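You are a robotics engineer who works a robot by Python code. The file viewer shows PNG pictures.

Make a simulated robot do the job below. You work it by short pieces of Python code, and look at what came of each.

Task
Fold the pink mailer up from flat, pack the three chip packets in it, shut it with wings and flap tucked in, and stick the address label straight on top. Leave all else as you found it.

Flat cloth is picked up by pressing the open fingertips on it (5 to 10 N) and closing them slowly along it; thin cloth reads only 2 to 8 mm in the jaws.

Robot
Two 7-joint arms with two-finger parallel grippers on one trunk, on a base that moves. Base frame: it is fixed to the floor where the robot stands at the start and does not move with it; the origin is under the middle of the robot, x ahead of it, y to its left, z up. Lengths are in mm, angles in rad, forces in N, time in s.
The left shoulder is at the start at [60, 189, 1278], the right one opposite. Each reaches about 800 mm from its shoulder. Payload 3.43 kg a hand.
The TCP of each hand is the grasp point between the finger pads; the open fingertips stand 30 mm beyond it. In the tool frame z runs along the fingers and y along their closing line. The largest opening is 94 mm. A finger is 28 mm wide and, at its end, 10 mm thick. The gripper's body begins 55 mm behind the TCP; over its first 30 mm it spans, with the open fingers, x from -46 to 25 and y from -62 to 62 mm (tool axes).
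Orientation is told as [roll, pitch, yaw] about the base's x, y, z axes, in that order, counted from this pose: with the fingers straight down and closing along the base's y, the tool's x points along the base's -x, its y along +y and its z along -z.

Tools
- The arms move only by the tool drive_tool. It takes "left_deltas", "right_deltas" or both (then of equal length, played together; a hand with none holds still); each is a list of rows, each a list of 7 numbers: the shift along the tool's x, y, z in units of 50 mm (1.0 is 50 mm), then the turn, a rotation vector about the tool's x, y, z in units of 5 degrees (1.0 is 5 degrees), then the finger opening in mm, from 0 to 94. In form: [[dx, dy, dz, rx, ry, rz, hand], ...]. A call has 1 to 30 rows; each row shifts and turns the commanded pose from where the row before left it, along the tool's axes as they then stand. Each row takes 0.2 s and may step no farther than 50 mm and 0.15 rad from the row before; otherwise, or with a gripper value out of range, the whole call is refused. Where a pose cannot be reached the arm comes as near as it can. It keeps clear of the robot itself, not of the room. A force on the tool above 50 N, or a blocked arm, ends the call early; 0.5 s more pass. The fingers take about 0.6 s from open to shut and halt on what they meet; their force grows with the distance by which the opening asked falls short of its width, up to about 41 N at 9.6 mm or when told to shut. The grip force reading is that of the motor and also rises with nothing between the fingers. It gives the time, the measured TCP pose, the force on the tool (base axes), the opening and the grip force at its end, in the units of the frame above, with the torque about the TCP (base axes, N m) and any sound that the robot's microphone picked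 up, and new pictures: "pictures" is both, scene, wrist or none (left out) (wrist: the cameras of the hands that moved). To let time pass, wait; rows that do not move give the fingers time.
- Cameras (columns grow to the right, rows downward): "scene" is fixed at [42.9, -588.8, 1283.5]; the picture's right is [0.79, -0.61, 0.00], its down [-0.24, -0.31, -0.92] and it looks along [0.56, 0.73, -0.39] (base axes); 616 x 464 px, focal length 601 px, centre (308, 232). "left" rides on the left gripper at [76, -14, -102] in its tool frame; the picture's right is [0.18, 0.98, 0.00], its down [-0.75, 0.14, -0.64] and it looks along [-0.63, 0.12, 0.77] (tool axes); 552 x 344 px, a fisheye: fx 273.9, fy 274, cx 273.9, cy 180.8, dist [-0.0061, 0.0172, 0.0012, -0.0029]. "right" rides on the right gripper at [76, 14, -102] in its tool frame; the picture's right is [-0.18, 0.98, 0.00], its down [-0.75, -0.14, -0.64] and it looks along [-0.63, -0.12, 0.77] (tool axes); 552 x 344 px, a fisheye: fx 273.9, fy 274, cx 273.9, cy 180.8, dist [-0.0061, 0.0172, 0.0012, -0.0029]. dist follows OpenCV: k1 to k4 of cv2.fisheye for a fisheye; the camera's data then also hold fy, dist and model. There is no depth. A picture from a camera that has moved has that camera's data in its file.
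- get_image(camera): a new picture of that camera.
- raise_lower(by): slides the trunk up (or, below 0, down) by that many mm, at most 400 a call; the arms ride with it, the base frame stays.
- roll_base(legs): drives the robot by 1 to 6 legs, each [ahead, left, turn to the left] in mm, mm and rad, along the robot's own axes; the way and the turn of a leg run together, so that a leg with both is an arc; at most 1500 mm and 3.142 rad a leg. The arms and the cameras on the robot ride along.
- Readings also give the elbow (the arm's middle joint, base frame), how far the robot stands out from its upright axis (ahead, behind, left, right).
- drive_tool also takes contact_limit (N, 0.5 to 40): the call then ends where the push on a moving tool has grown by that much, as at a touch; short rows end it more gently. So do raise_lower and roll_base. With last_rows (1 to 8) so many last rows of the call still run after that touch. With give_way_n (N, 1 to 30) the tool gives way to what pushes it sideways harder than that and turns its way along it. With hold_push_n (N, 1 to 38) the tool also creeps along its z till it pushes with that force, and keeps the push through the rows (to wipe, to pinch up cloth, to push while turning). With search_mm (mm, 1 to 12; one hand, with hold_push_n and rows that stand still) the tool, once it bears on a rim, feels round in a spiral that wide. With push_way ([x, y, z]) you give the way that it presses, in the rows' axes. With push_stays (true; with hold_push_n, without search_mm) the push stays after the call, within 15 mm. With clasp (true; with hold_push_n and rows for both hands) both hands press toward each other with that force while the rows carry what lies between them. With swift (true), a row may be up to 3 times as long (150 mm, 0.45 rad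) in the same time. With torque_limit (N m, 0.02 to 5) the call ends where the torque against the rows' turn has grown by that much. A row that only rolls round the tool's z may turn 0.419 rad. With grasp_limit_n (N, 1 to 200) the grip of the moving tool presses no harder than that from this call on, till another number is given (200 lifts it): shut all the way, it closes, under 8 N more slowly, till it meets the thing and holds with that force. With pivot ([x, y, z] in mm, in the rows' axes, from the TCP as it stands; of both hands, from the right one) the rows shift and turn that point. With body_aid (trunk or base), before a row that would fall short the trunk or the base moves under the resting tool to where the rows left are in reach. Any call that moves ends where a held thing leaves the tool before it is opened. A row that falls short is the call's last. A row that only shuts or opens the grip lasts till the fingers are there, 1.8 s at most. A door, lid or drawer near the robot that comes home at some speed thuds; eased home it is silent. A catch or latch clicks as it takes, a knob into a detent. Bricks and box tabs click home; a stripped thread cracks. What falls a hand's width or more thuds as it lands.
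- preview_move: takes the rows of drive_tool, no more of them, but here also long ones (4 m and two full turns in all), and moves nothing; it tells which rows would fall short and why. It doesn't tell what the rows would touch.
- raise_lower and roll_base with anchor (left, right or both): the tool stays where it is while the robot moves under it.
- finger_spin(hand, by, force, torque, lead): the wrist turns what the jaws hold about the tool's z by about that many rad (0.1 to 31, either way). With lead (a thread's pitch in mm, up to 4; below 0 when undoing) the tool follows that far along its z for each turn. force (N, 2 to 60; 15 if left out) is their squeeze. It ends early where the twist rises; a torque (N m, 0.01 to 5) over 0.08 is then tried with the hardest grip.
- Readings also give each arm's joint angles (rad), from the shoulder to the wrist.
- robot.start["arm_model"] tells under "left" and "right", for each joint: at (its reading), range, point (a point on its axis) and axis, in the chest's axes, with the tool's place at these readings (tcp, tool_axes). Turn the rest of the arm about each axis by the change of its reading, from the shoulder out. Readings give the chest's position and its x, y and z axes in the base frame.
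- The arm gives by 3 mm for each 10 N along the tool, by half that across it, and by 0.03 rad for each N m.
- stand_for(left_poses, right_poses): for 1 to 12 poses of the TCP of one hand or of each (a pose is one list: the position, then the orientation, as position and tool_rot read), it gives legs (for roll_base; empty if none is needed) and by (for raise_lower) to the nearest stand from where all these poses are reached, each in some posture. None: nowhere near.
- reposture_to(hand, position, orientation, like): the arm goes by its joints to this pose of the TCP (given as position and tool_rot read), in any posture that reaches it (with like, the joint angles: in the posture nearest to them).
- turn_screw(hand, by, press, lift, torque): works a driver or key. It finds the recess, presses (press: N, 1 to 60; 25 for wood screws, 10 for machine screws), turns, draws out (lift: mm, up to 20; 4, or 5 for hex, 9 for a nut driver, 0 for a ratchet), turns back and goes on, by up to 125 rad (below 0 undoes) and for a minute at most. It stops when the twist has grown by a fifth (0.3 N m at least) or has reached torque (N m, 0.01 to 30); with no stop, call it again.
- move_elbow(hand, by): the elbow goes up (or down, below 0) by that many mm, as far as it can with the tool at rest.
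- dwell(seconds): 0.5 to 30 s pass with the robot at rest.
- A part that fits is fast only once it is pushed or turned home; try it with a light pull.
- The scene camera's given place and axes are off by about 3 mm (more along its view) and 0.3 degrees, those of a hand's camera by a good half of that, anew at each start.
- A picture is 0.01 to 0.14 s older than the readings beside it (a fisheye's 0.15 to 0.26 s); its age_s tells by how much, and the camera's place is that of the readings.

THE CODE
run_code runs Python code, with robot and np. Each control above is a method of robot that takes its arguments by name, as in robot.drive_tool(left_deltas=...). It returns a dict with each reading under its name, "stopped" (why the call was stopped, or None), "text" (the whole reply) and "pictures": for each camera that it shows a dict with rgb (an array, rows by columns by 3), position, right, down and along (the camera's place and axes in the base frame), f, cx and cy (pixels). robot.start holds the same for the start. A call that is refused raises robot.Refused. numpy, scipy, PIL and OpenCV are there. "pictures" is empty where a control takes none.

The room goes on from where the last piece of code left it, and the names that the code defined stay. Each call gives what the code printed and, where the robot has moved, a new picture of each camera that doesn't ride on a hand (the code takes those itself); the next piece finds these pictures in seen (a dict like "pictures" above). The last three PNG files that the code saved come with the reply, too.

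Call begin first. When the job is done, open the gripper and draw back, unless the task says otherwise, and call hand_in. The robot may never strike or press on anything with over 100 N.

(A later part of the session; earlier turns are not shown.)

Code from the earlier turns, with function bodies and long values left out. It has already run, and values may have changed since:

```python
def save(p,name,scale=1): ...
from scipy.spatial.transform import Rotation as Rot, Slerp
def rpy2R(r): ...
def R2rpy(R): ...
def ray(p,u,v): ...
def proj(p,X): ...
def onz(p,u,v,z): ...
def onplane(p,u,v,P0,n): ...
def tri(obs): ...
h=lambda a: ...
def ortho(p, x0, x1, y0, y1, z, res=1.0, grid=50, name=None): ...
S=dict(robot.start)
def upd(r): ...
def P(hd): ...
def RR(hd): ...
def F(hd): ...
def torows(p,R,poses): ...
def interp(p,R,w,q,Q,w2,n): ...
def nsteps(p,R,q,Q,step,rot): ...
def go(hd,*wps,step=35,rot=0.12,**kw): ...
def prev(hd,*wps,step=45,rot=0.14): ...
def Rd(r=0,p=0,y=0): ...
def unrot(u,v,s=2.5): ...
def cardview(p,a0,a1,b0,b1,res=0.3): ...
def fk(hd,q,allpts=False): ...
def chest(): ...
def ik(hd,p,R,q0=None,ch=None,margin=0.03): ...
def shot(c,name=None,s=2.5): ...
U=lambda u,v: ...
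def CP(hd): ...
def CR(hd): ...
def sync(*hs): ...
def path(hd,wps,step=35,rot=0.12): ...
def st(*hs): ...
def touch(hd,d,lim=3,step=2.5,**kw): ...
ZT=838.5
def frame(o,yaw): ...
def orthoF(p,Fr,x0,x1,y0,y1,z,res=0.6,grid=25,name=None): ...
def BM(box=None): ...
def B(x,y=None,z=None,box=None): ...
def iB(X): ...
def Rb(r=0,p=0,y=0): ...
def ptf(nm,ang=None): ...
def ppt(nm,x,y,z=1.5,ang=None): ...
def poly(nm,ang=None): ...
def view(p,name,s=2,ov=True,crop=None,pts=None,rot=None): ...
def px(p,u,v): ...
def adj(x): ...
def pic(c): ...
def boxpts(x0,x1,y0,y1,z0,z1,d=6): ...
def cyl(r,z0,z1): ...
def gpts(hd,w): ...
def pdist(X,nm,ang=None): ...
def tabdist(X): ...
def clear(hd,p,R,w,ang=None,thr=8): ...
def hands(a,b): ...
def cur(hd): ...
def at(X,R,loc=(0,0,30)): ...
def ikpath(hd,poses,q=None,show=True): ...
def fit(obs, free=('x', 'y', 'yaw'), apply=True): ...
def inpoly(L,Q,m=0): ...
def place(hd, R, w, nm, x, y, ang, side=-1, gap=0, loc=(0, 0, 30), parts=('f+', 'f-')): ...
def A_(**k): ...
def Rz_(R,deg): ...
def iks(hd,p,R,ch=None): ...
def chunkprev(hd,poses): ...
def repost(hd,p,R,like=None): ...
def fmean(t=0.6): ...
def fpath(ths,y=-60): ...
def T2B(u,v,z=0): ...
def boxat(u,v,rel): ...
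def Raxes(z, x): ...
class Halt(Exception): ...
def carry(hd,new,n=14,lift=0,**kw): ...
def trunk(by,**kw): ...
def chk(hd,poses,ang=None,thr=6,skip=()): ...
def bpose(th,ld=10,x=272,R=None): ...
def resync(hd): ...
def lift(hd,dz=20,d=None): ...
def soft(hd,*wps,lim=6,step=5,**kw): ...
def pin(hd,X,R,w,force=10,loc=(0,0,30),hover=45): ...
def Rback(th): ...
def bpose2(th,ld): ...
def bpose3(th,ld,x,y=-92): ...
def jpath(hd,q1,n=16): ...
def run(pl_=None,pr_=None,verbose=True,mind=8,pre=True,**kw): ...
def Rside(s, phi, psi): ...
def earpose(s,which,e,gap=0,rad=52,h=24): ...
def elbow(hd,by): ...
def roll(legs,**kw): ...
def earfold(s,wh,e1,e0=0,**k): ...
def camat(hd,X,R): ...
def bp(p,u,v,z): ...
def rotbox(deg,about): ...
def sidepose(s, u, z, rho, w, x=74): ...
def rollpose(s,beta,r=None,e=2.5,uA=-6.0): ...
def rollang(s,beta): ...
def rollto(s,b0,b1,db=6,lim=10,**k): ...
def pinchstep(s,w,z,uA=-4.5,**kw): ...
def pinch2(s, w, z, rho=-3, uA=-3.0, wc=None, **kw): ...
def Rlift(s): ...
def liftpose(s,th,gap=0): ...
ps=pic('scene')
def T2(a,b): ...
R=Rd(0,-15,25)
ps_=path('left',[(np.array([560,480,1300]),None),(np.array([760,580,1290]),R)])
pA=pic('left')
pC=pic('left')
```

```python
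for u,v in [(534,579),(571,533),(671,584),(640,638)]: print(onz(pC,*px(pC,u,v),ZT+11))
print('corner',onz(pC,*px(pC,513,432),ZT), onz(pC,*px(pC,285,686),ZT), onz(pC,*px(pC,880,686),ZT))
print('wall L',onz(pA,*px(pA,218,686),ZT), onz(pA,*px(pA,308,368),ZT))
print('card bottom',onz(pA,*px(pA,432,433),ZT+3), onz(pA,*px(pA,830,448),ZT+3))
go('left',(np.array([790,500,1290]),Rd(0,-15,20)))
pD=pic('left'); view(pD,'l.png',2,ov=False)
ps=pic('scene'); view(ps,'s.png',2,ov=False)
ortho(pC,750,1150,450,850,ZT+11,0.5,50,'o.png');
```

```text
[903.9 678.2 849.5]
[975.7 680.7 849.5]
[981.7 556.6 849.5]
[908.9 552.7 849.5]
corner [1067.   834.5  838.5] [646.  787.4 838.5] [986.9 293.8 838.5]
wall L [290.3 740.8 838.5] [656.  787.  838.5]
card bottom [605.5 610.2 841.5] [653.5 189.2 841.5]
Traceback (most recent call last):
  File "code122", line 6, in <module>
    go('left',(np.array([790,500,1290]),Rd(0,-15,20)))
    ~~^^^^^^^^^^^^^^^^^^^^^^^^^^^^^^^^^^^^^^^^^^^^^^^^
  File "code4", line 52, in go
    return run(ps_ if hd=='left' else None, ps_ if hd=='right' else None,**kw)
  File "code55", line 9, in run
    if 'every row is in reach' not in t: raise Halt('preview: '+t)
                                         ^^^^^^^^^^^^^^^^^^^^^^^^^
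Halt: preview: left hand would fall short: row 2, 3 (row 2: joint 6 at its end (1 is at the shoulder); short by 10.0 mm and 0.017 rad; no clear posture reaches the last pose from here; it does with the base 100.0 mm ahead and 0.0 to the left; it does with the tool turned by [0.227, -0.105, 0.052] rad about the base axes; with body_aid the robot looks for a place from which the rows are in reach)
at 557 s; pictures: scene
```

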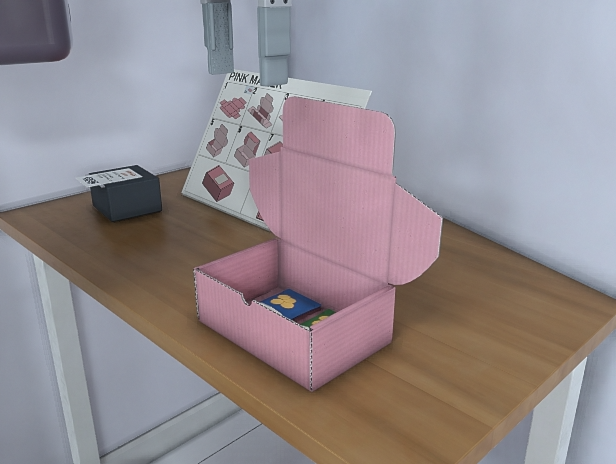

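```python
go('right',(np.array([320,-140,1180]),Rd(0,0,90),94))
pE=pic('right'); view(pE,'r.png',2,ov=False)
c,C=chest()
RED=np.array([942.5,617,871])
for bx,by in [(280,380),(300,380),(320,380),(340,380)]:
    for cz in (1270,1340,1400):
        out=[]
        for pit,rl in[(0,0),(-5,0)]:
            Rr=Rd(0,pit,0)@Rd(0,0,92.5)
            q,e=ik('left',RED,Rr,[0.1,1.2,0,1,0,0.8,1.5],(np.array([bx,by,cz]),np.eye(3)))
            out.append((round(e,1),np.round(q,2).tolist()))
        print(bx,by,cz,out)
```

```text
right [ 318.2 -141.4 1179.7] rpy [ 0.1 -0.1 90.1] F [ 0.  -0.2  0.5] w 94.0 g 0.1 t 560.5 
280 380 1270 [(195.7, [0.08, 2.44, -0.22, 0.34, 0.0, -1.87, 1.7]), (208.0, [0.08, 2.43, -0.22, 0.34, 0.01, -1.91, 1.7])]
280 380 1340 [(234.1, [0.08, 2.5, -0.22, 0.34, 0.0, -1.79, 1.7]), (246.5, [0.08, 2.5, -0.22, 0.34, 0.01, -1.83, 1.7])]
280 380 1400 [(268.3, [0.08, 2.55, -0.22, 0.34, 0.0, -1.71, 1.7]), (280.7, [0.08, 2.55, -0.22, 0.34, 0.02, -1.76, 1.7])]
300 380 1270 [(186.7, [0.08, 2.46, -0.22, 0.34, 0.0, -1.92, 1.7]), (198.9, [0.08, 2.45, -0.22, 0.34, 0.01, -1.97, 1.71])]
300 380 1340 [(225.8, [0.08, 2.52, -0.22, 0.34, 0.0, -1.84, 1.7]), (238.2, [0.08, 2.52, -0.22, 0.34, 0.02, -1.89, 1.71])]
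300 380 1400 [(260.6, [0.08, 2.57, -0.22, 0.34, 0.0, -1.76, 1.7]), (273.0, [0.08, 2.57, -0.22, 0.34, 0.02, -1.81, 1.71])]
320 380 1270 [(177.8, [0.09, 2.48, -0.22, 0.34, 0.0, -1.98, 1.7]), (190.2, [0.08, 2.49, -0.22, 0.3, 0.01, -1.98, 1.71])]
320 380 1340 [(217.8, [0.09, 2.54, -0.22, 0.34, 0.0, -1.9, 1.7]), (230.1, [0.08, 2.54, -0.22, 0.34, 0.02, -1.94, 1.71])]
320 380 1400 [(253.2, [0.09, 2.59, -0.22, 0.34, 0.0, -1.81, 1.7]), (265.5, [0.08, 2.59, -0.22, 0.34, 0.02, -1.86, 1.71])]
340 380 1270 [(169.4, [0.09, 2.52, -0.22, 0.29, 0.0, -1.98, 1.7]), (182.1, [0.08, 2.53, -0.22, 0.25, 0.02, -1.98, 1.71])]
340 380 1340 [(209.9, [0.09, 2.56, -0.22, 0.34, 0.0, -1.95, 1.7]), (222.2, [0.08, 2.56, -0.22, 0.33, 0.02, -1.98, 1.71])]
340 380 1400 [(245.9, [0.09, 2.61, -0.22, 0.34, 0.0, -1.86, 1.7]), (258.3, [0.08, 2.61, -0.22, 0.34, 0.02, -1.91, 1.72])]
at 560 s; pictures: scene, r.png
```

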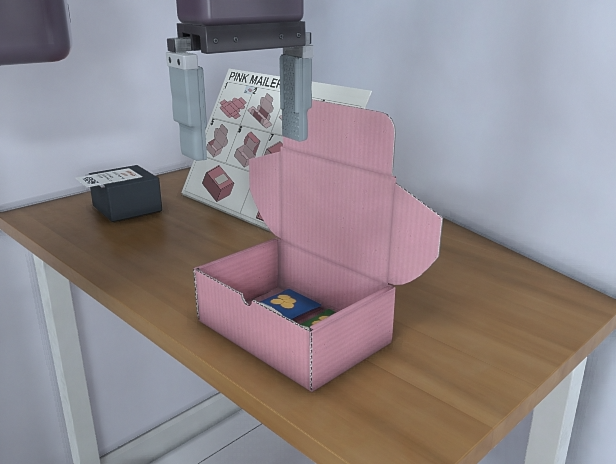

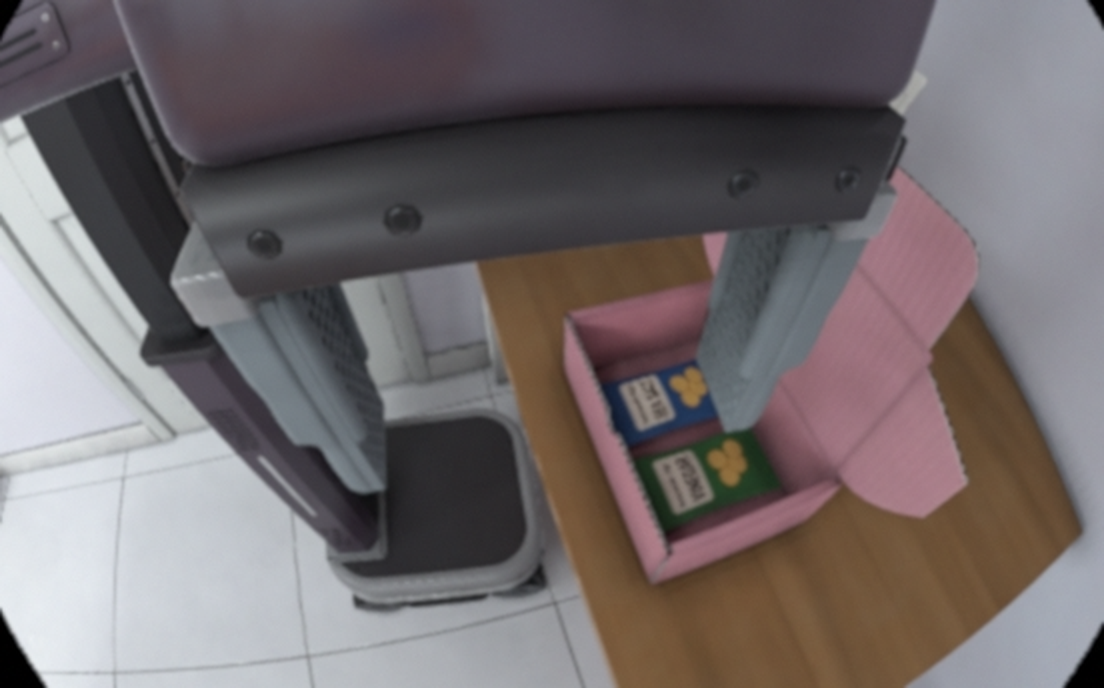

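```python
for z in (150,200,250,300):
    print(z,[np.round(onz(pE,*px(pE,u,v),z)[:2]).tolist() for u,v in [(450,411),(533,480),(440,590),(386,540)]])
print('leg',onz(pE,*px(pE,503,383),0),'wall',onz(pE,*px(pE,455,372),0))
q0=S['left_joint angles']
for bx,by in [(280,380),(310,380),(340,380),(310,410)]:
    for cz in (1200,1270,1340):
        out=[]
        for pit in (0,-5):
            Rr=Rd(0,pit,0)@Rd(0,0,92.5)
            q,e=ik('left',RED,Rr,[0.1,1.6,0.0,1.0,0,0.6,1.5],(np.array([bx,by,cz]),np.eye(3)))
            out.append((round(e,1),np.round(q,2).tolist()))
        print(bx,by,cz,out)
print(robot.stand_for(left_poses=[[942.5,617,871,0,0,1.614],[942.5,617,1150,0,0,1.614]]))
```

```text
150 [[175.0, 496.0], [344.0, 283.0], [113.0, 61.0], [4.0, 186.0]]
200 [[180.0, 464.0], [343.0, 261.0], [121.0, 49.0], [17.0, 168.0]]
250 [[186.0, 433.0], [341.0, 239.0], [129.0, 36.0], [30.0, 151.0]]
300 [[192.0, 401.0], [339.0, 216.0], [138.0, 24.0], [44.0, 133.0]]
leg [314.2 657.5   0. ] wall [181.4 719.5   0. ]
280 380 1200 [(257.2, [0.0, 2.49, -0.42, 0.06, -2.83, 0.93, -1.54]), (273.4, [0.01, 2.48, -0.42, 0.06, -2.83, 0.93, -1.52])]
280 380 1270 [(272.7, [0.0, 2.57, -0.42, 0.06, -2.83, 0.93, -1.52]), (289.0, [0.0, 2.57, -0.42, 0.06, -2.83, 0.93, -1.5])]
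280 380 1340 [(292.2, [-0.0, 2.65, -0.42, 0.06, -2.83, 0.93, -1.51]), (308.3, [0.0, 2.64, -0.42, 0.06, -2.83, 0.93, -1.49])]
310 380 1200 [(264.5, [0.01, 2.51, -0.42, 0.06, -2.83, 0.93, -1.53]), (280.4, [0.01, 2.5, -0.42, 0.06, -2.83, 0.93, -1.51])]
310 380 1270 [(276.8, [0.0, 2.59, -0.42, 0.06, -2.83, 0.93, -1.52]), (293.0, [0.01, 2.59, -0.42, 0.06, -2.83, 0.93, -1.5])]
310 380 1340 [(293.2, [0.0, 2.67, -0.42, 0.06, -2.83, 0.93, -1.51]), (309.4, [0.0, 2.66, -0.42, 0.06, -2.83, 0.93, -1.48])]
340 380 1200 [(274.3, [0.01, 2.52, -0.42, 0.06, -2.83, 0.93, -1.52]), (289.8, [0.02, 2.52, -0.42, 0.06, -2.83, 0.93, -1.5])]
340 380 1270 [(283.2, [0.01, 2.61, -0.42, 0.06, -2.83, 0.93, -1.51]), (299.4, [0.01, 2.61, -0.42, 0.06, -2.83, 0.93, -1.49])]
340 380 1340 [(296.6, [0.01, 2.68, -0.42, 0.06, -2.83, 0.93, -1.5]), (312.7, [0.01, 2.68, -0.42, 0.06, -2.83, 0.93, -1.48])]
310 410 1200 [(265.0, [-0.04, 2.51, -0.42, 0.06, -2.83, 0.93, -1.58]), (281.1, [-0.04, 2.5, -0.42, 0.06, -2.83, 0.93, -1.57])]
310 410 1270 [(277.1, [-0.05, 2.59, -0.42, 0.06, -2.83, 0.93, -1.57]), (293.6, [-0.04, 2.59, -0.42, 0.06, -2.83, 0.93, -1.55])]
310 410 1340 [(293.3, [-0.05, 2.67, -0.42, 0.06, -2.83, 0.93, -1.56]), (309.7, [-0.05, 2.66, -0.42, 0.06, -2.83, 0.93, -1.54])]
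{'stopped': None, 'text': 'legs: None\nby: None', 'legs': None, 'by': None, 'pictures': {}}
at 560 s; pictures: scene
```

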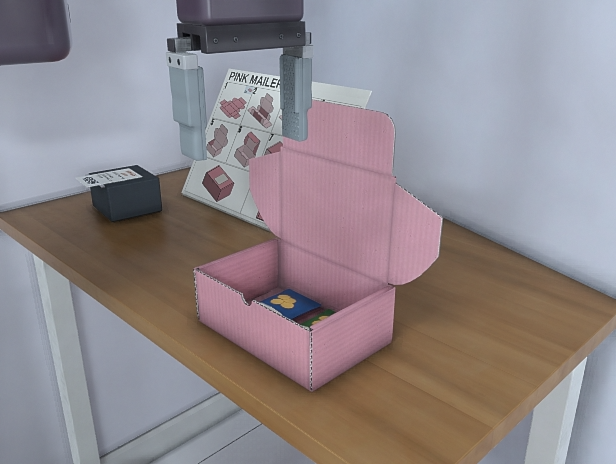

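```python
def Ry(d): return Rot.from_euler('y',d,degrees=True).as_matrix()
def Rx(d): return Rot.from_euler('x',d,degrees=True).as_matrix()
def Rz(d): return Rot.from_euler('z',d,degrees=True).as_matrix()
for bx,by in [(280,380),(310,380),(340,380),(310,410)]:
    for cz in (1200,1270,1340):
        out=[]
        for pit in (0,-5):
            Rr=Ry(pit)@Rd(0,0,92.5)
            q,e=ik('left',RED,Rr,[0.1,1.6,0.0,1.0,0,0.6,1.5],(np.array([bx,by,cz]),np.eye(3)))
            out.append((round(e,1),np.round(q,2).tolist()))
        print(bx,by,cz,out)
print(robot.stand_for(left_poses=[[942.5,617,871,0,0,1.614]]))
```

```text
280 380 1200 [(24.7, [0.08, 1.62, -0.22, 0.7, 0.0, 0.93, 1.53]), (10.3, [0.08, 1.65, -0.22, 0.65, 0.01, 0.93, 1.53])]
280 380 1270 [(31.5, [0.08, 1.84, -0.22, 0.47, 0.0, 0.93, 1.53]), (18.8, [0.08, 1.88, -0.22, 0.4, 0.01, 0.93, 1.53])]
280 380 1340 [(49.8, [0.08, 2.01, -0.22, 0.34, 0.0, 0.85, 1.53]), (38.7, [0.08, 2.02, -0.22, 0.34, 0.01, 0.79, 1.53])]
310 380 1200 [(8.7, [0.09, 1.57, -0.22, 0.82, 0.0, 0.93, 1.53]), (0.0, [0.09, 1.5, -0.14, 0.85, 0.01, 0.84, 1.52])]
310 380 1270 [(13.0, [0.09, 1.8, -0.22, 0.58, 0.0, 0.93, 1.53]), (0.0, [0.09, 1.8, -0.19, 0.53, 0.01, 0.91, 1.52])]
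310 380 1340 [(29.4, [0.09, 2.02, -0.22, 0.34, 0.0, 0.9, 1.53]), (18.0, [0.09, 2.03, -0.22, 0.34, 0.01, 0.84, 1.52])]
340 380 1200 [(0.0, [0.09, 1.43, -0.11, 0.97, 0.0, 0.85, 1.52]), (0.0, [0.09, 1.35, -0.06, 1.1, 0.01, 0.67, 1.51])]
340 380 1270 [(0.0, [0.09, 1.67, -0.13, 0.74, 0.0, 0.86, 1.52]), (0.0, [0.09, 1.56, -0.07, 0.92, 0.01, 0.65, 1.51])]
340 380 1340 [(9.4, [0.09, 2.01, -0.22, 0.39, 0.0, 0.93, 1.52]), (0.0, [0.09, 1.92, -0.17, 0.52, 0.01, 0.78, 1.51])]
310 410 1200 [(7.7, [0.03, 1.57, -0.22, 0.83, 0.0, 0.93, 1.58]), (0.0, [0.03, 1.49, -0.13, 0.87, 0.0, 0.83, 1.58])]
310 410 1270 [(12.0, [0.03, 1.79, -0.22, 0.59, 0.0, 0.93, 1.58]), (0.0, [0.03, 1.78, -0.18, 0.57, 0.0, 0.88, 1.58])]
310 410 1340 [(28.1, [0.03, 2.02, -0.22, 0.34, 0.0, 0.9, 1.58]), (16.7, [0.03, 2.03, -0.22, 0.34, 0.0, 0.85, 1.58])]
{'stopped': None, 'text': 'legs: [[150.0, 75.0, 0.0], [0.0, 0.0, -0.524]]\nby: -200.0', 'legs': [[150.0, 75.0, 0.0], [0.0, 0.0, -0.524]], 'by': -200.0, 'pictures': {}}
at 560 s; pictures: scene
```

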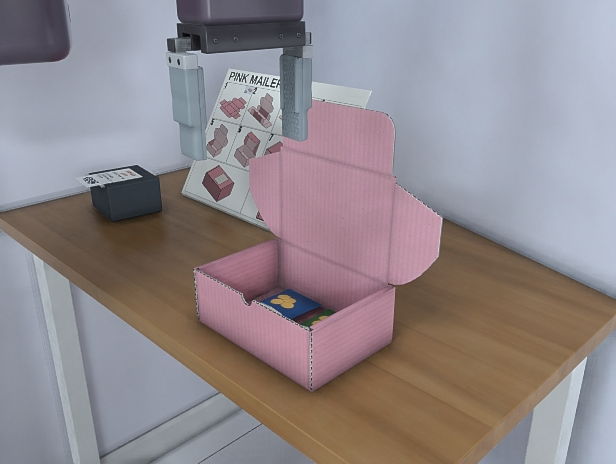

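```python
def legs_to(x,y,h):
    x0,y0,h0=S['robot x, y, heading']; h=np.radians(h); L=[]
    if abs(h-h0)>0.02: L.append([0,0,float(h-h0)])
    else: h=h0
    d=Rz(-np.degrees(h))@np.array([x-x0,y-y0,0]); L.append([float(d[0]),float(d[1]),0]); return L
go('left',(np.array([600,560,1290]),Rd(0,-8,25)),verbose=False)
go('right',(np.array([320,-140,1230]),Rd(0,0,90),94),verbose=False)
roll(legs_to(275,355,-15)); print(S['left_elbow'],S['right_elbow'],S['stands out'])
pE=pic('right'); view(pE,'r.png',2,ov=False)
pD=pic('left'); view(pD,'l.png',2,ov=False)
```

```text
[277.9, 355.1, -0.263] [280.0, 355.7, 1398.4] None
left [ 818.8  531.2 1288. ] rpy [-0.1 -8.  10.4] F [-0.2  0.1  0.9] w 93.3 g 0.1 t 566.4 
right [ 371.   -75.1 1229.7] rpy [ 0.2 -0.1 75.5] F [-0.7 -0.1 -0.4] w 94.0 g 0.1 t 566.4 
[565.5, 524.7, 1653.1] [326.1, 46.0, 1679.3] [520.0, 250.0, 370.0, 497.0]
at 566 s; pictures: scene, r.png, l.png
```

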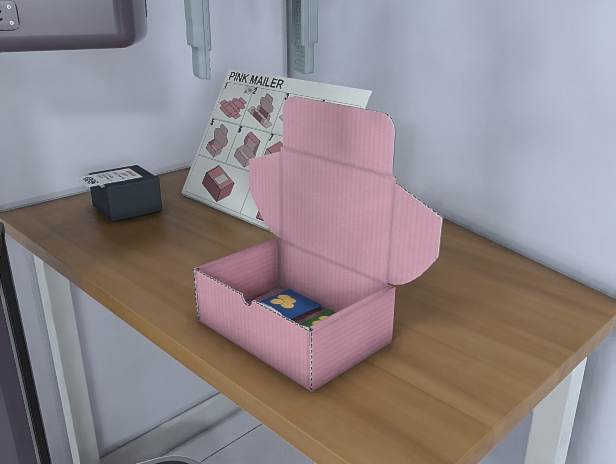

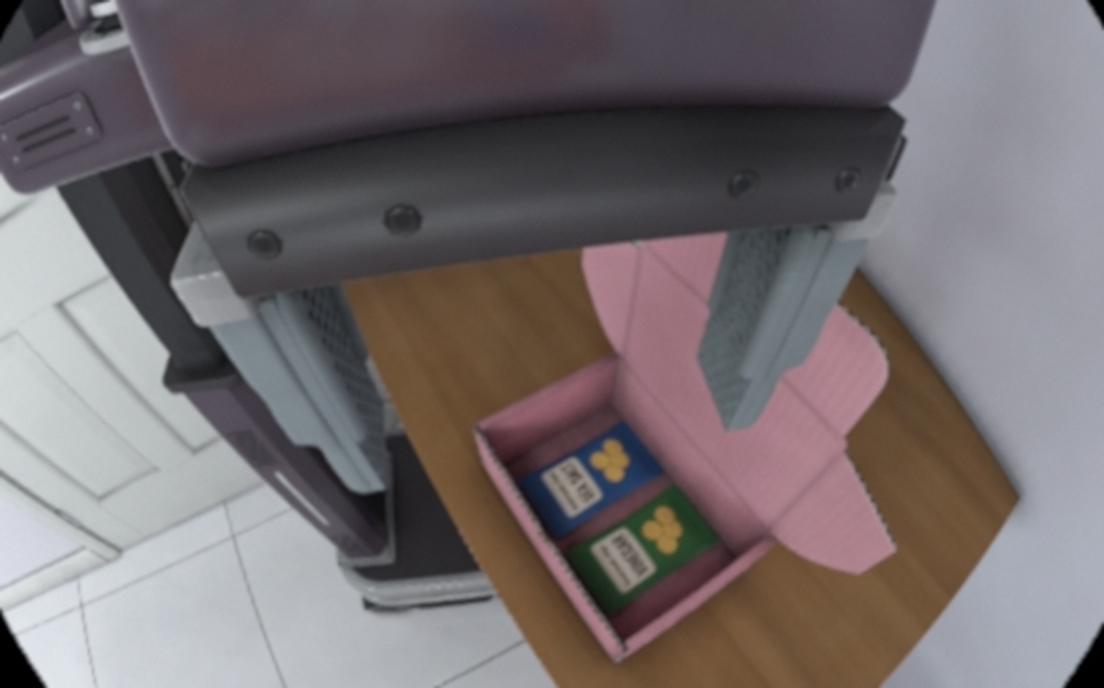

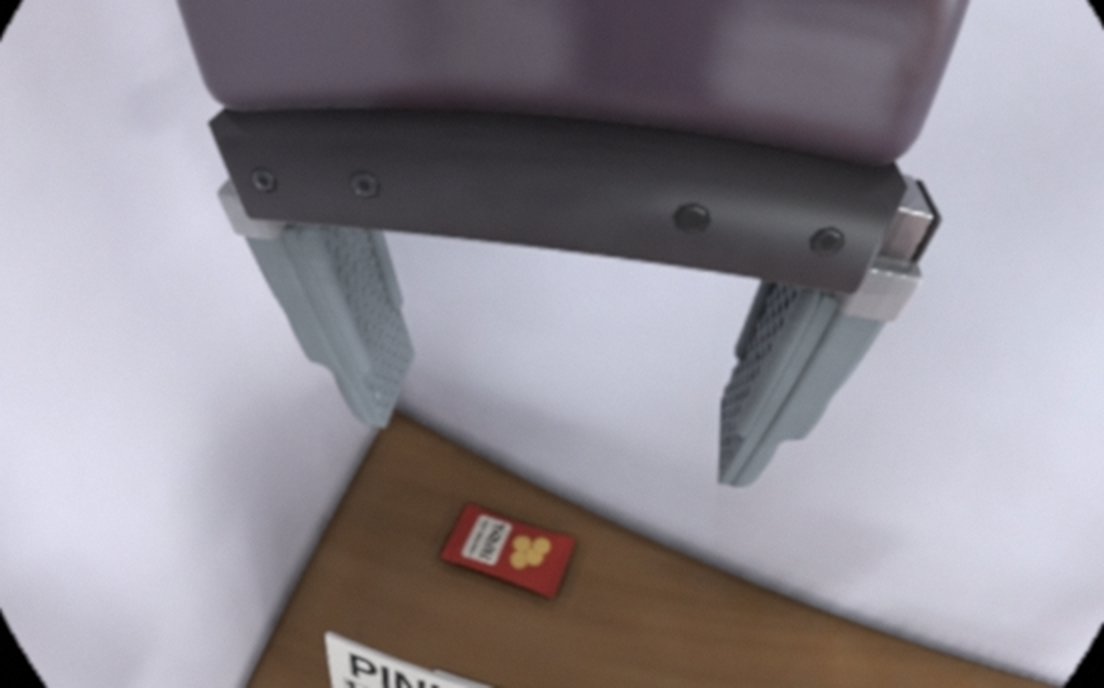

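```python
T2((pC,454,602),(pD,326,632))
for a,b in [((534,579),(441,558)),((571,533),(467,504)),((671,584),(577,536)),((640,638),(553,599))]: T2((pC,*a),(pD,*b))
for u,v in [(398,409),(560,498),(700,565),(1050,684)]: print('rear',onz(pD,*px(pD,u,v),ZT))
ps=pic('scene'); view(ps,'s.png',4,ov=False,crop=(0,0,200,464))
T2((ps,20,900),(pE,238,372))
```

```text
[ 756.1  627.  1100.7] [0.4, 0.4]
[909.7 681.7 835.6] [0.6, 0.6]
[972.7 678.9 854.5] [0.2, 0.2]
[991.  557.9 834.1] [0.2, 0.2]
[903.6 552.5 861.9] [0.5, 0.5]
rear [1067.1  828.5  838.5]
rear [1027.2  591.4  838.5]
rear [998.6 421.7 838.5]
rear [931.2 -58.9 838.5]
[177.3 195.7 994.4] [15.7, 15.7]
at 566 s; pictures: s.png
```

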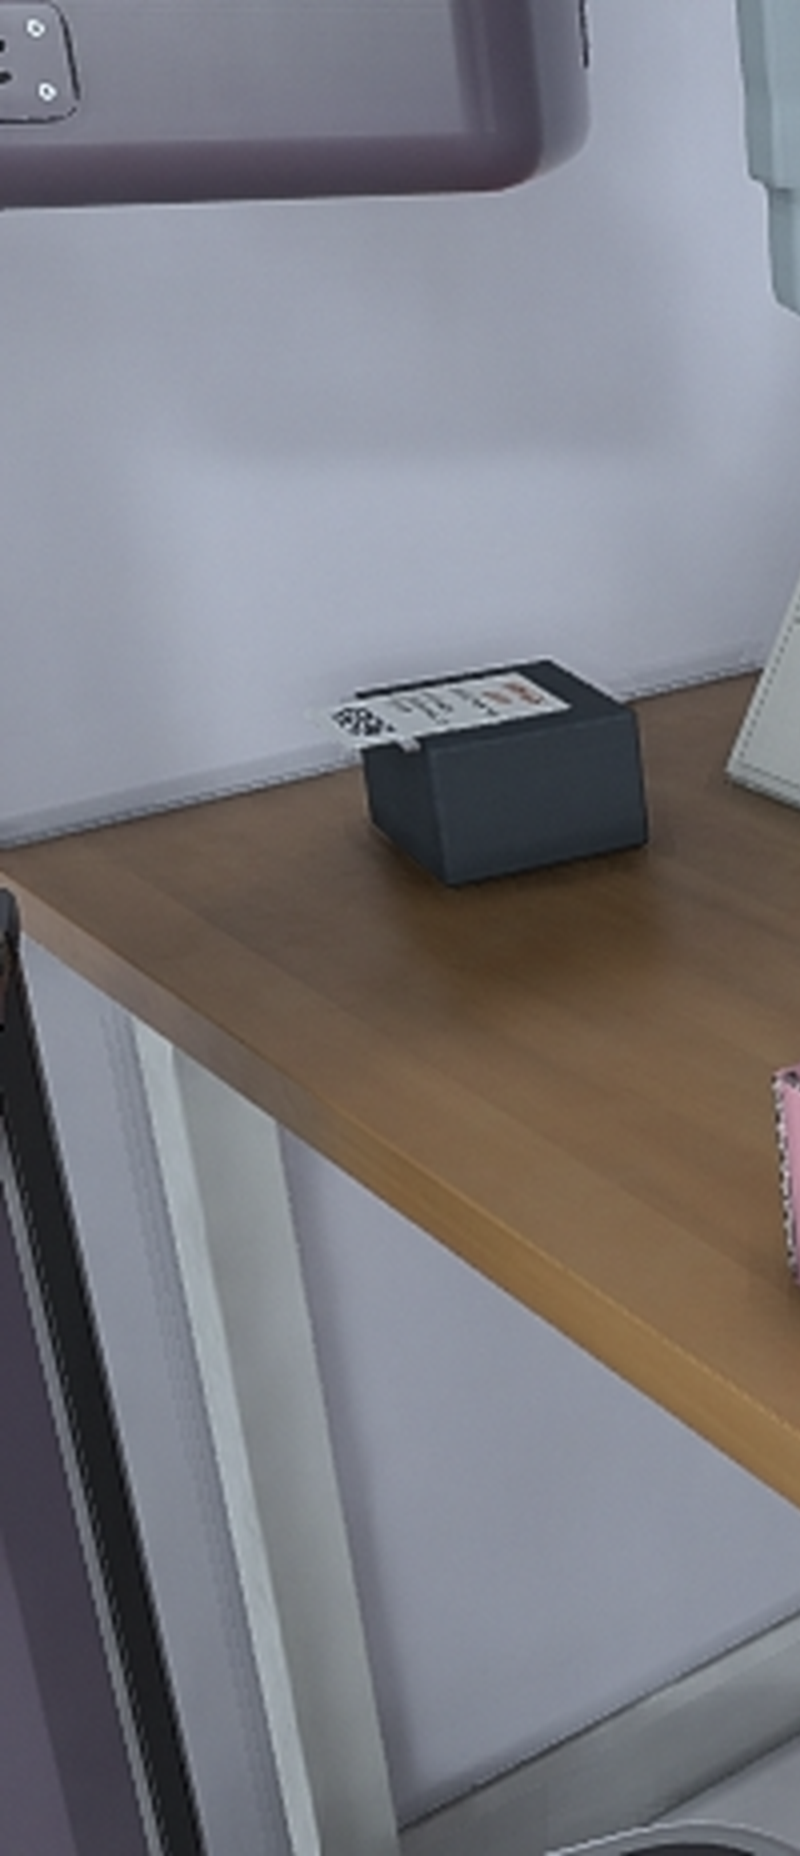

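```python
for u,v in [(20,940),(110,1400),(205,1840)]:
    o,d=ray(ps,*px(ps,u,v)); t=(430-o[1])/d[1]; print(o+t*d)
print('table edge at y=430', 366-(430+313.5)*np.tan(np.radians(7)))
roll(legs_to(310,370,-15))
R=Ry(-3)@Rd(0,0,92.5)
ps_=path('left',[(np.array([920,610,1230]),Ry(-12)@Rd(0,0,92.5))])
ikpath('left',ps_); chunkprev('left',ps_)
```

```text
[197.4 430.  906.9]
[193.8 430.  687.9]
[193.5 430.  439.1]
table edge at y=430 274.7096789686904
[310.3, 371.5, -0.256] [312.9, 372.3, 1398.3] None
left [ 852.3  548.1 1286.8] rpy [-0.1 -7.9 10.5] F [ 0.9 -0.2 -1.6] w 93.3 g 0.0 t 567.8 
right [ 404.6  -58.5 1230.1] rpy [ 0.2 -0.1 75.6] F [-0.7  0.4  0.6] w 94.0 g 0.0 t 567.8 
left worst 0.0 last q [0.41, 0.68, 0.22, 1.43, 0.06, 0.6, 1.42]
every row is in reach
at 568 s; pictures: scene
```

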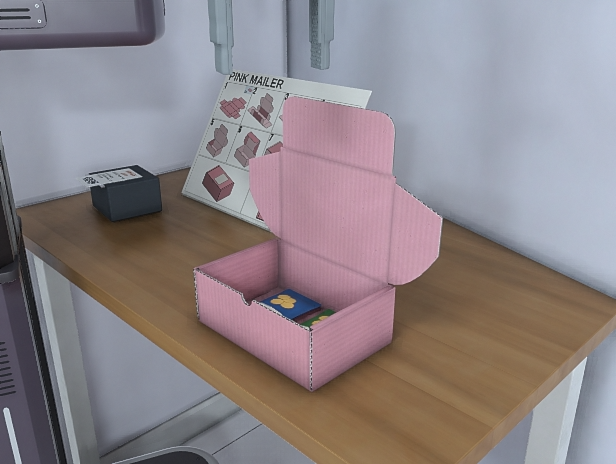

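```python
R=Ry(-8)@Rd(0,0,92.5)
go('left',(np.array([915,612,1210]),R,90))
trunk(-125)
pF=pic('left'); view(pF,'l.png',2,ov=False); print(S['left_elbow'],S['left_joint angles'])
ortho(pF,840,1060,500,740,ZT+11,0.3,20,'o.png');
```

```text
left [ 909.6  608.5 1212.7] rpy [-8.1  0.3 92.4] F [0.7 0.1 0.6] w 89.6 g 0.0 t 571.2 
[308.5, 371.9, 1272.5] None
left [ 910.1  609.2 1087.5] rpy [-8.1  0.3 92.4] F [ 0.2 -0.1 -0.8] w 89.6 g 0.0 t 573.3 
right [ 401.3  -60.1 1106.2] rpy [ 0.1 -0.1 75.6] F [ 0.2 -0.2  0.1] w 94.0 g 0.1 t 573.3 
[663.4, 577.8, 1456.0] [0.408, 0.719, 0.237, 1.386, 0.033, 0.658, 1.436]
at 573 s; pictures: scene, l.png, o.png
```

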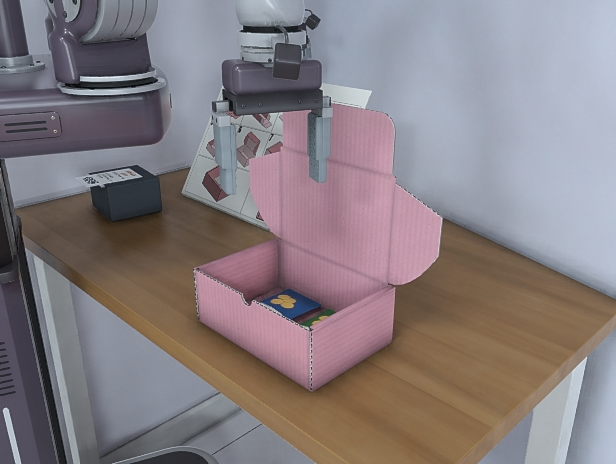

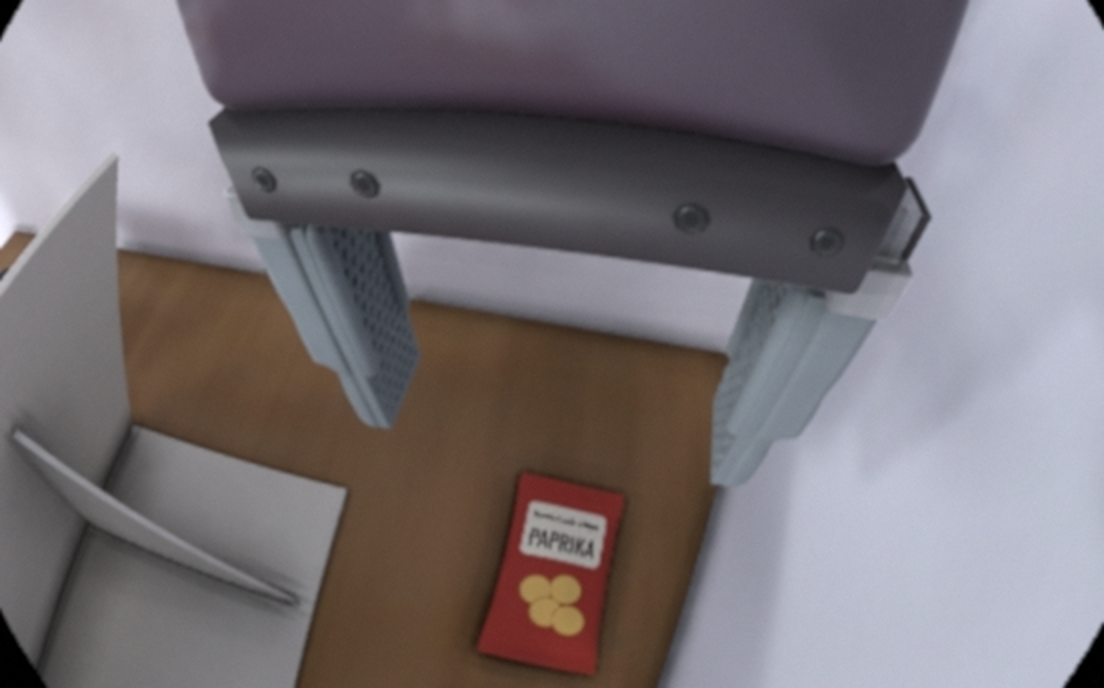

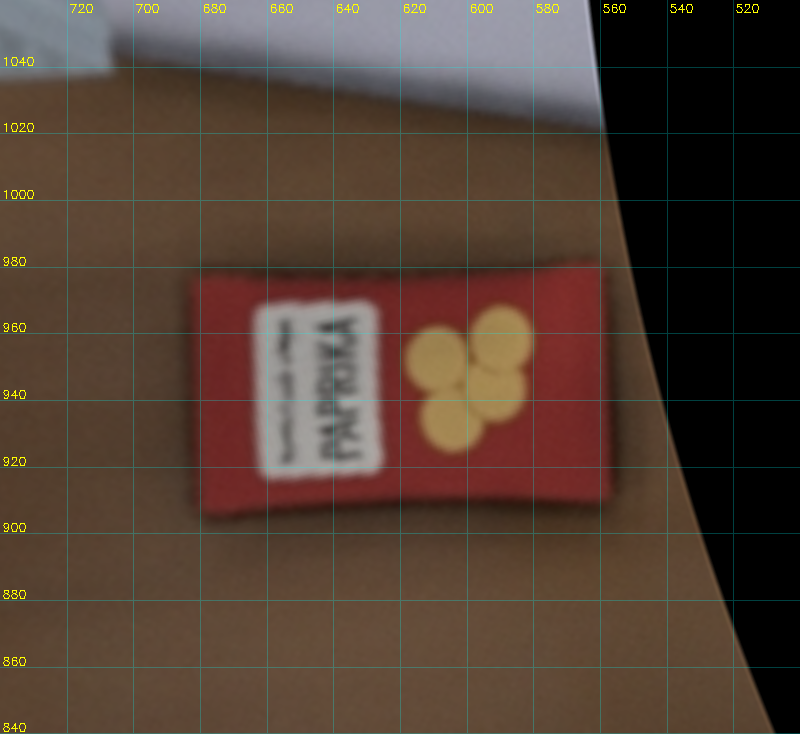

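```python
R=Ry(-3)@Rd(0,0,91.7)
ps_=path('left',[(np.array([938,619,940]),R,88)],step=20)
ikpath('left',ps_+[(np.array([943,620,868]),R,88)])
run(ps_,None); print(S['left_elbow'],S['left_joint angles'])
p=pic('left'); view(p,'l.png',2,ov=False)
ortho(p,840,1060,500,740,ZT+11,0.3,20,'o.png');
```

```text
left worst 0.0 last q [0.41, 1.48, 0.12, 0.79, 0.01, 0.7, 1.43]
left [936.9 621.3 940. ] rpy [-2.9 -0.1 92. ] F [ 0.5 -0.2 -1.3] w 88.6 g 0.1 t 575.4 
[720.3, 588.7, 1322.3] [0.414, 1.206, 0.195, 1.002, 0.007, 0.686, 1.443]
at 575 s; pictures: scene, l.png, o.png
```

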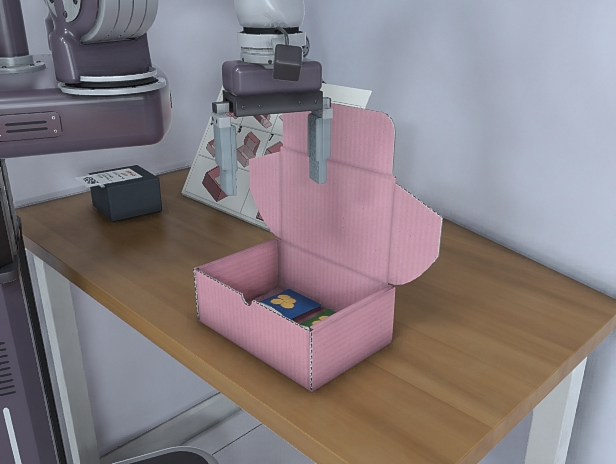

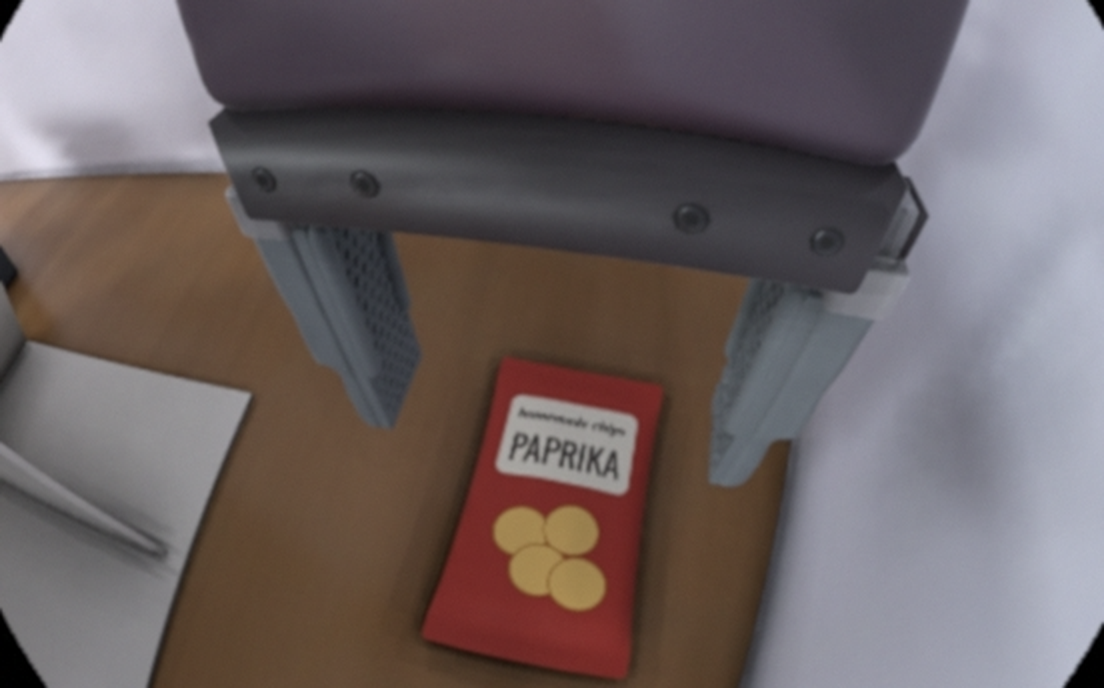

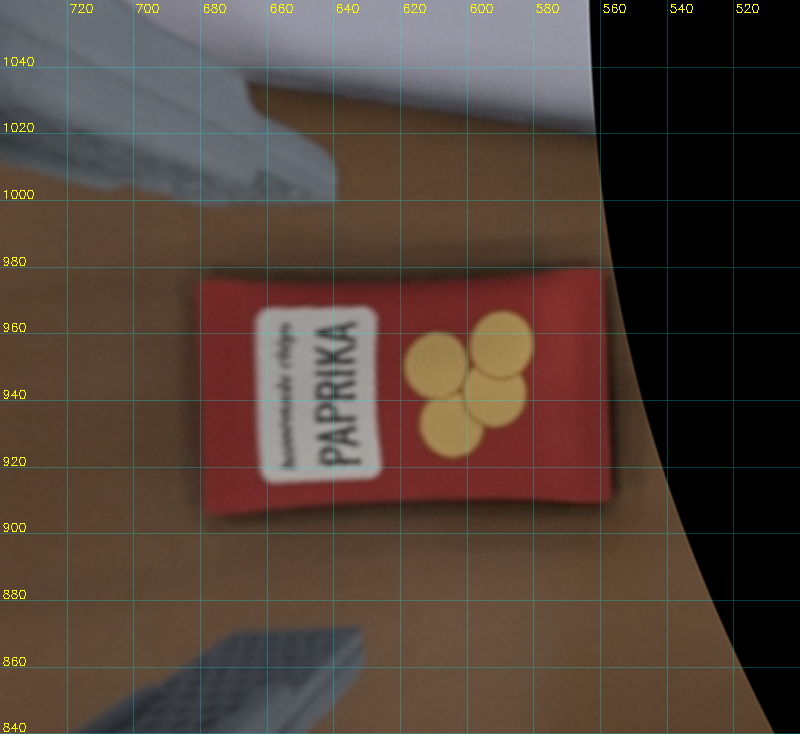

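```python
R=Ry(-1.5)@Rd(0,0,91.7)
go('left',(np.array([942.5,618,897]),R,88),step=15,verbose=False)
try: soft('left',(np.array([942.5,618,865]),R,88),lim=3,step=3)
except Halt as e: print(e)
print(S['left_elbow'])
lift('left',2.5)
go('left',(None,None,70),(None,None,40),(None,None,0),(None,None,0),grasp_limit_n=5)
go('left',(CP('left')+[-5,0,40],None),step=10)
p=pic('left'); view(p,'l.png',2,ov=False)
```

```text
left [942.7 617.4 870.8] rpy [-1.4 -0.3 91.6] F [-0.8  0.3  0.4] w 88.7 g 0.4 t 579.1 STOP:stopped in row 11 (left hand): the force on the tool changed by as much as was asked; the 
[723.5, 586.3, 1252.1]
left [941.9 619.2 874.3] rpy [-1.7  0.1 91.6] F [ 0.  -0.4 -0.1] w 70.6 g 5.1 t 581.7 
left [936.5 619.2 914.6] rpy [-1.7  0.1 91.6] F [-0.1 -0.6 -0.4] w 70.6 g 4.3 t 583.1
at 583 s; pictures: scene, l.png
```

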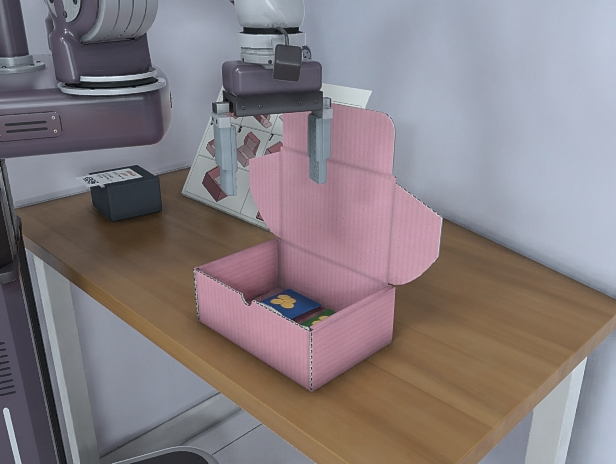

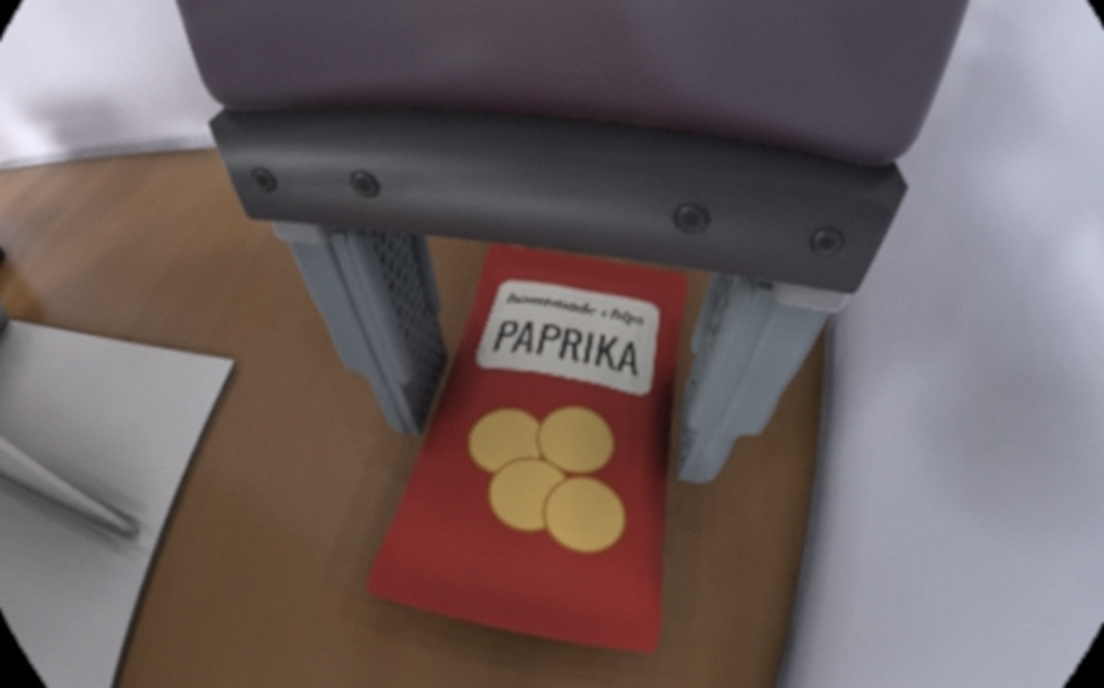

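```python
go('left',(np.array([912,610,1090]),Ry(-8)@Rd(0,0,91.7)),step=25)
trunk(125)
go('left',(np.array([850,560,1230]),Ry(-5)@Rd(0,0,60)),(np.array([700,490,1230]),Rd(0,0,-5)),step=30)
p=pic('left'); view(p,'l.png',2,ov=False)
roll(legs_to(150,250,-15))
roll(legs_to(20,0,0))
```

```text
left [ 913.6  607.5 1092.4] rpy [-7.6  0.2 91.6] F [ 0.3 -0.1 -0.4] w 70.6 g 4.5 t 585.2 
[309.0, 372.0, 1397.8] None
left [ 914.4  608.2 1215.6] rpy [-7.8  0.1 91.6] F [-1.2 -0.9  0.6] w 70.6 g 4.6 t 587.2 
right [ 402.7  -59.8 1230. ] rpy [ 0.1 -0.1 75.6] F [-1.1 -0.4 -0.4] w 94.0 g 0.1 t 587.2 
left [ 701.   490.6 1230.6] rpy [ 0.   0.1 -4.8] F [-0.5  0.4  0. ] w 70.6 g 4.0 t 591.3 
[141.9, 252.3, -0.257] [145.8, 250.8, 1397.0] None
left [ 537.5  366.  1230.8] rpy [ 0.2  0.1 -4.9] F [ 0.6  0.3 -0.3] w 70.6 g 5.0 t 593.5 
right [ 235.3 -181.5 1229.7] rpy [-0.1 -0.2 75. ] F [0.1 0.2 0.8] w 94.0 g 0.1 t 593.5 
[25.4, 2.9, -0.012] [21.4, -0.4, 1397.6] None
left [ 373.8  210.8 1229.2] rpy [0.1 0.  9.7] F [-0.1  0.5 -0.5] w 70.6 g 4.9 t 596.8 
right [ 220.  -396.1 1230. ] rpy [ 0.1 -0.1 89.6] F [-0.6  0.3  0.1] w 94.0 g 0.1 t 596.8
at 597 s; pictures: scene, l.png
```

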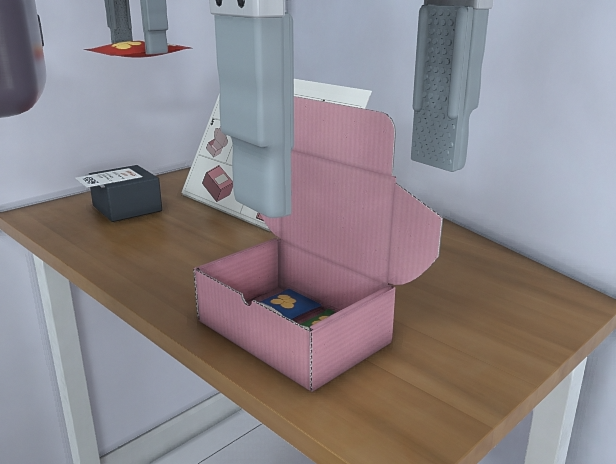

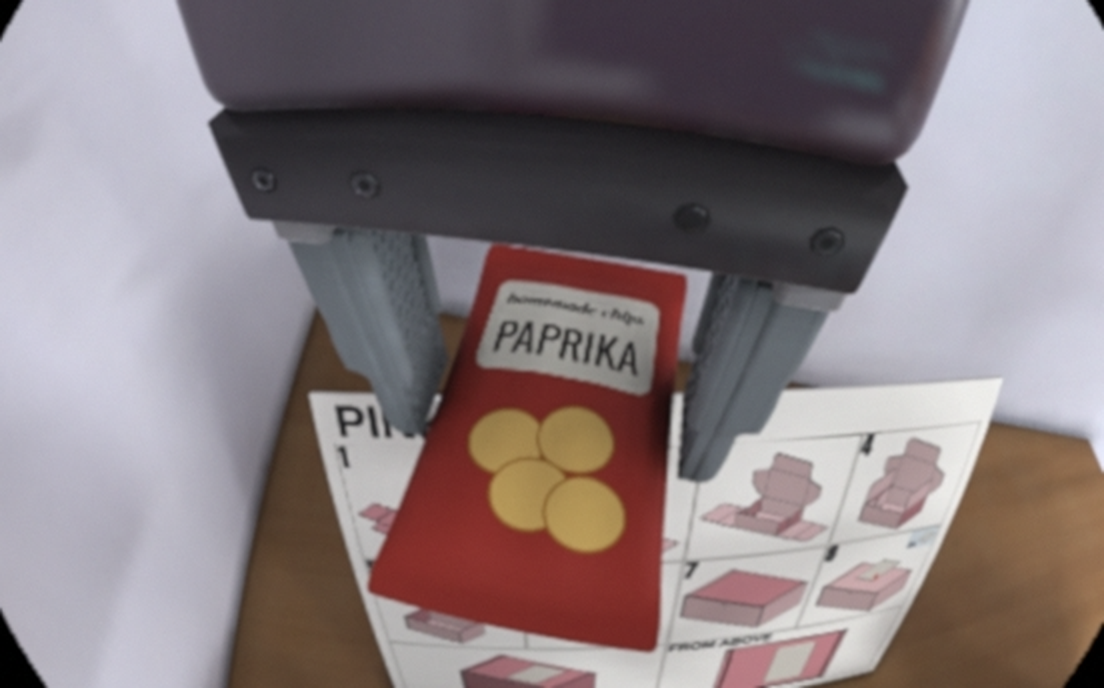

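```python
go('right',(np.array([280,-330,1230]),Rd(0,0,0)),verbose=False)
trunk(-128)
Rv=Rb()
ps_=path('left',[(B(45,20,200),Rv),(B(75,0,140),Rv)],step=30)
chk('left',ps_,thr=15); run(ps_,None)
p=pic('left'); view(p,'l.png',2)
for u,v in [(370,592),(655,652)]:
    print(iB(onz(p,*px(p,u,v),P('left')[2]-21)))
```

```text
[23.4, 1.0, 1270.9] None
left [ 373.9  213.8 1101.5] rpy [0.1 0.  9.7] F [0.6 0.2 0.1] w 70.6 g 4.7 t 602.8 
right [ 280.2 -326.  1103.6] rpy [ 0.1 -0.3  0. ] F [-0.6 -0.2  0.2] w 94.0 g 0.2 t 602.8 
left rows 11 near: []
left [463.8  -8.9 978.6] rpy [0.1 0.2 6.8] F [ 0.3 -0.6 -0.1] w 70.6 g 4.4 t 605.5 
[ 15.1  27.9 119.1]
[ 14.7 -37.2 119.1]
at 605 s; pictures: scene, l.png
```

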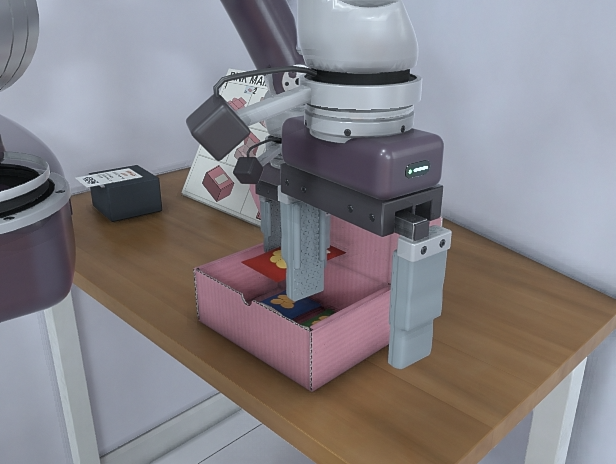

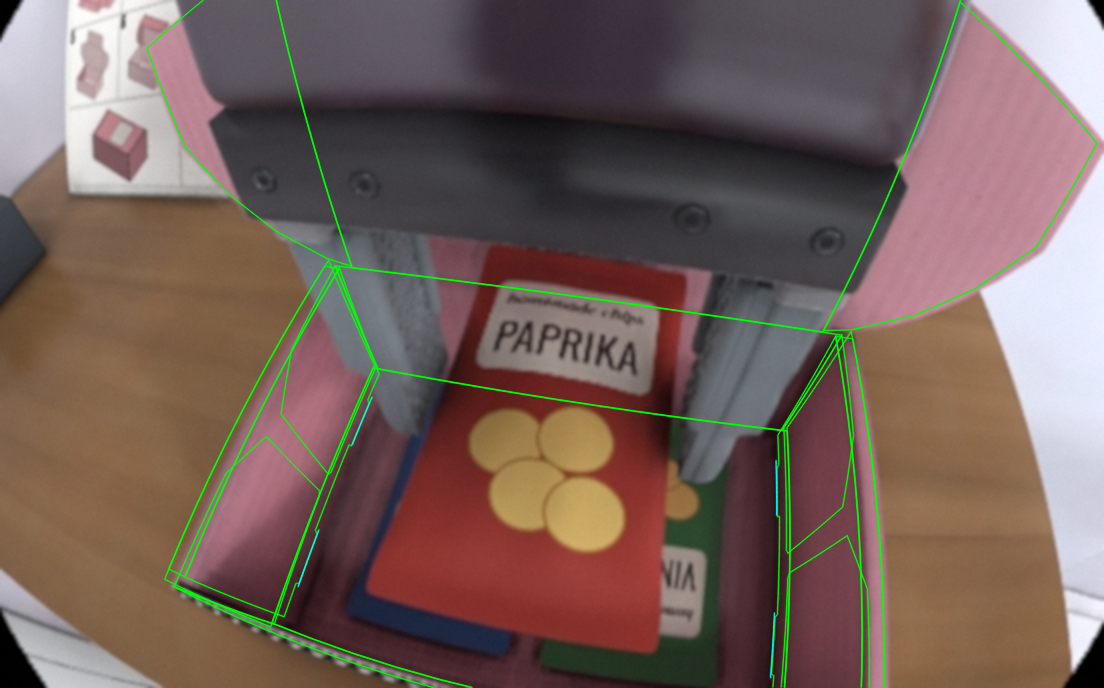

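```python
try: soft('left',(B(77,1,52),Rv),lim=2,step=4)
except Halt as e: print(e)
print(iB(P('left')))
if iB(P('left'))[2]<64:
    go('left',(CP('left')+[0,0,1.5],None,80),(None,None,80),verbose=False)
    go('left',(B(75,0,150),None,80),step=20,verbose=False)
    go('left',(B(50,0,175),None,94),verbose=False,grasp_limit_n=200)
p=pic('left'); view(p,'l.png',2)
```

```text
left [466.   -6.2 891.1] rpy [ 0.  -0.1  6.8] F [ 0.3 -0.1  1.5] w 70.6 g 4.2 t 610.9 STOP:stopped in row 23 (left hand): the force on the tool changed by as much as was asked; the 
[76.7  0.2 52.6]
at 614 s; pictures: scene, l.png
```

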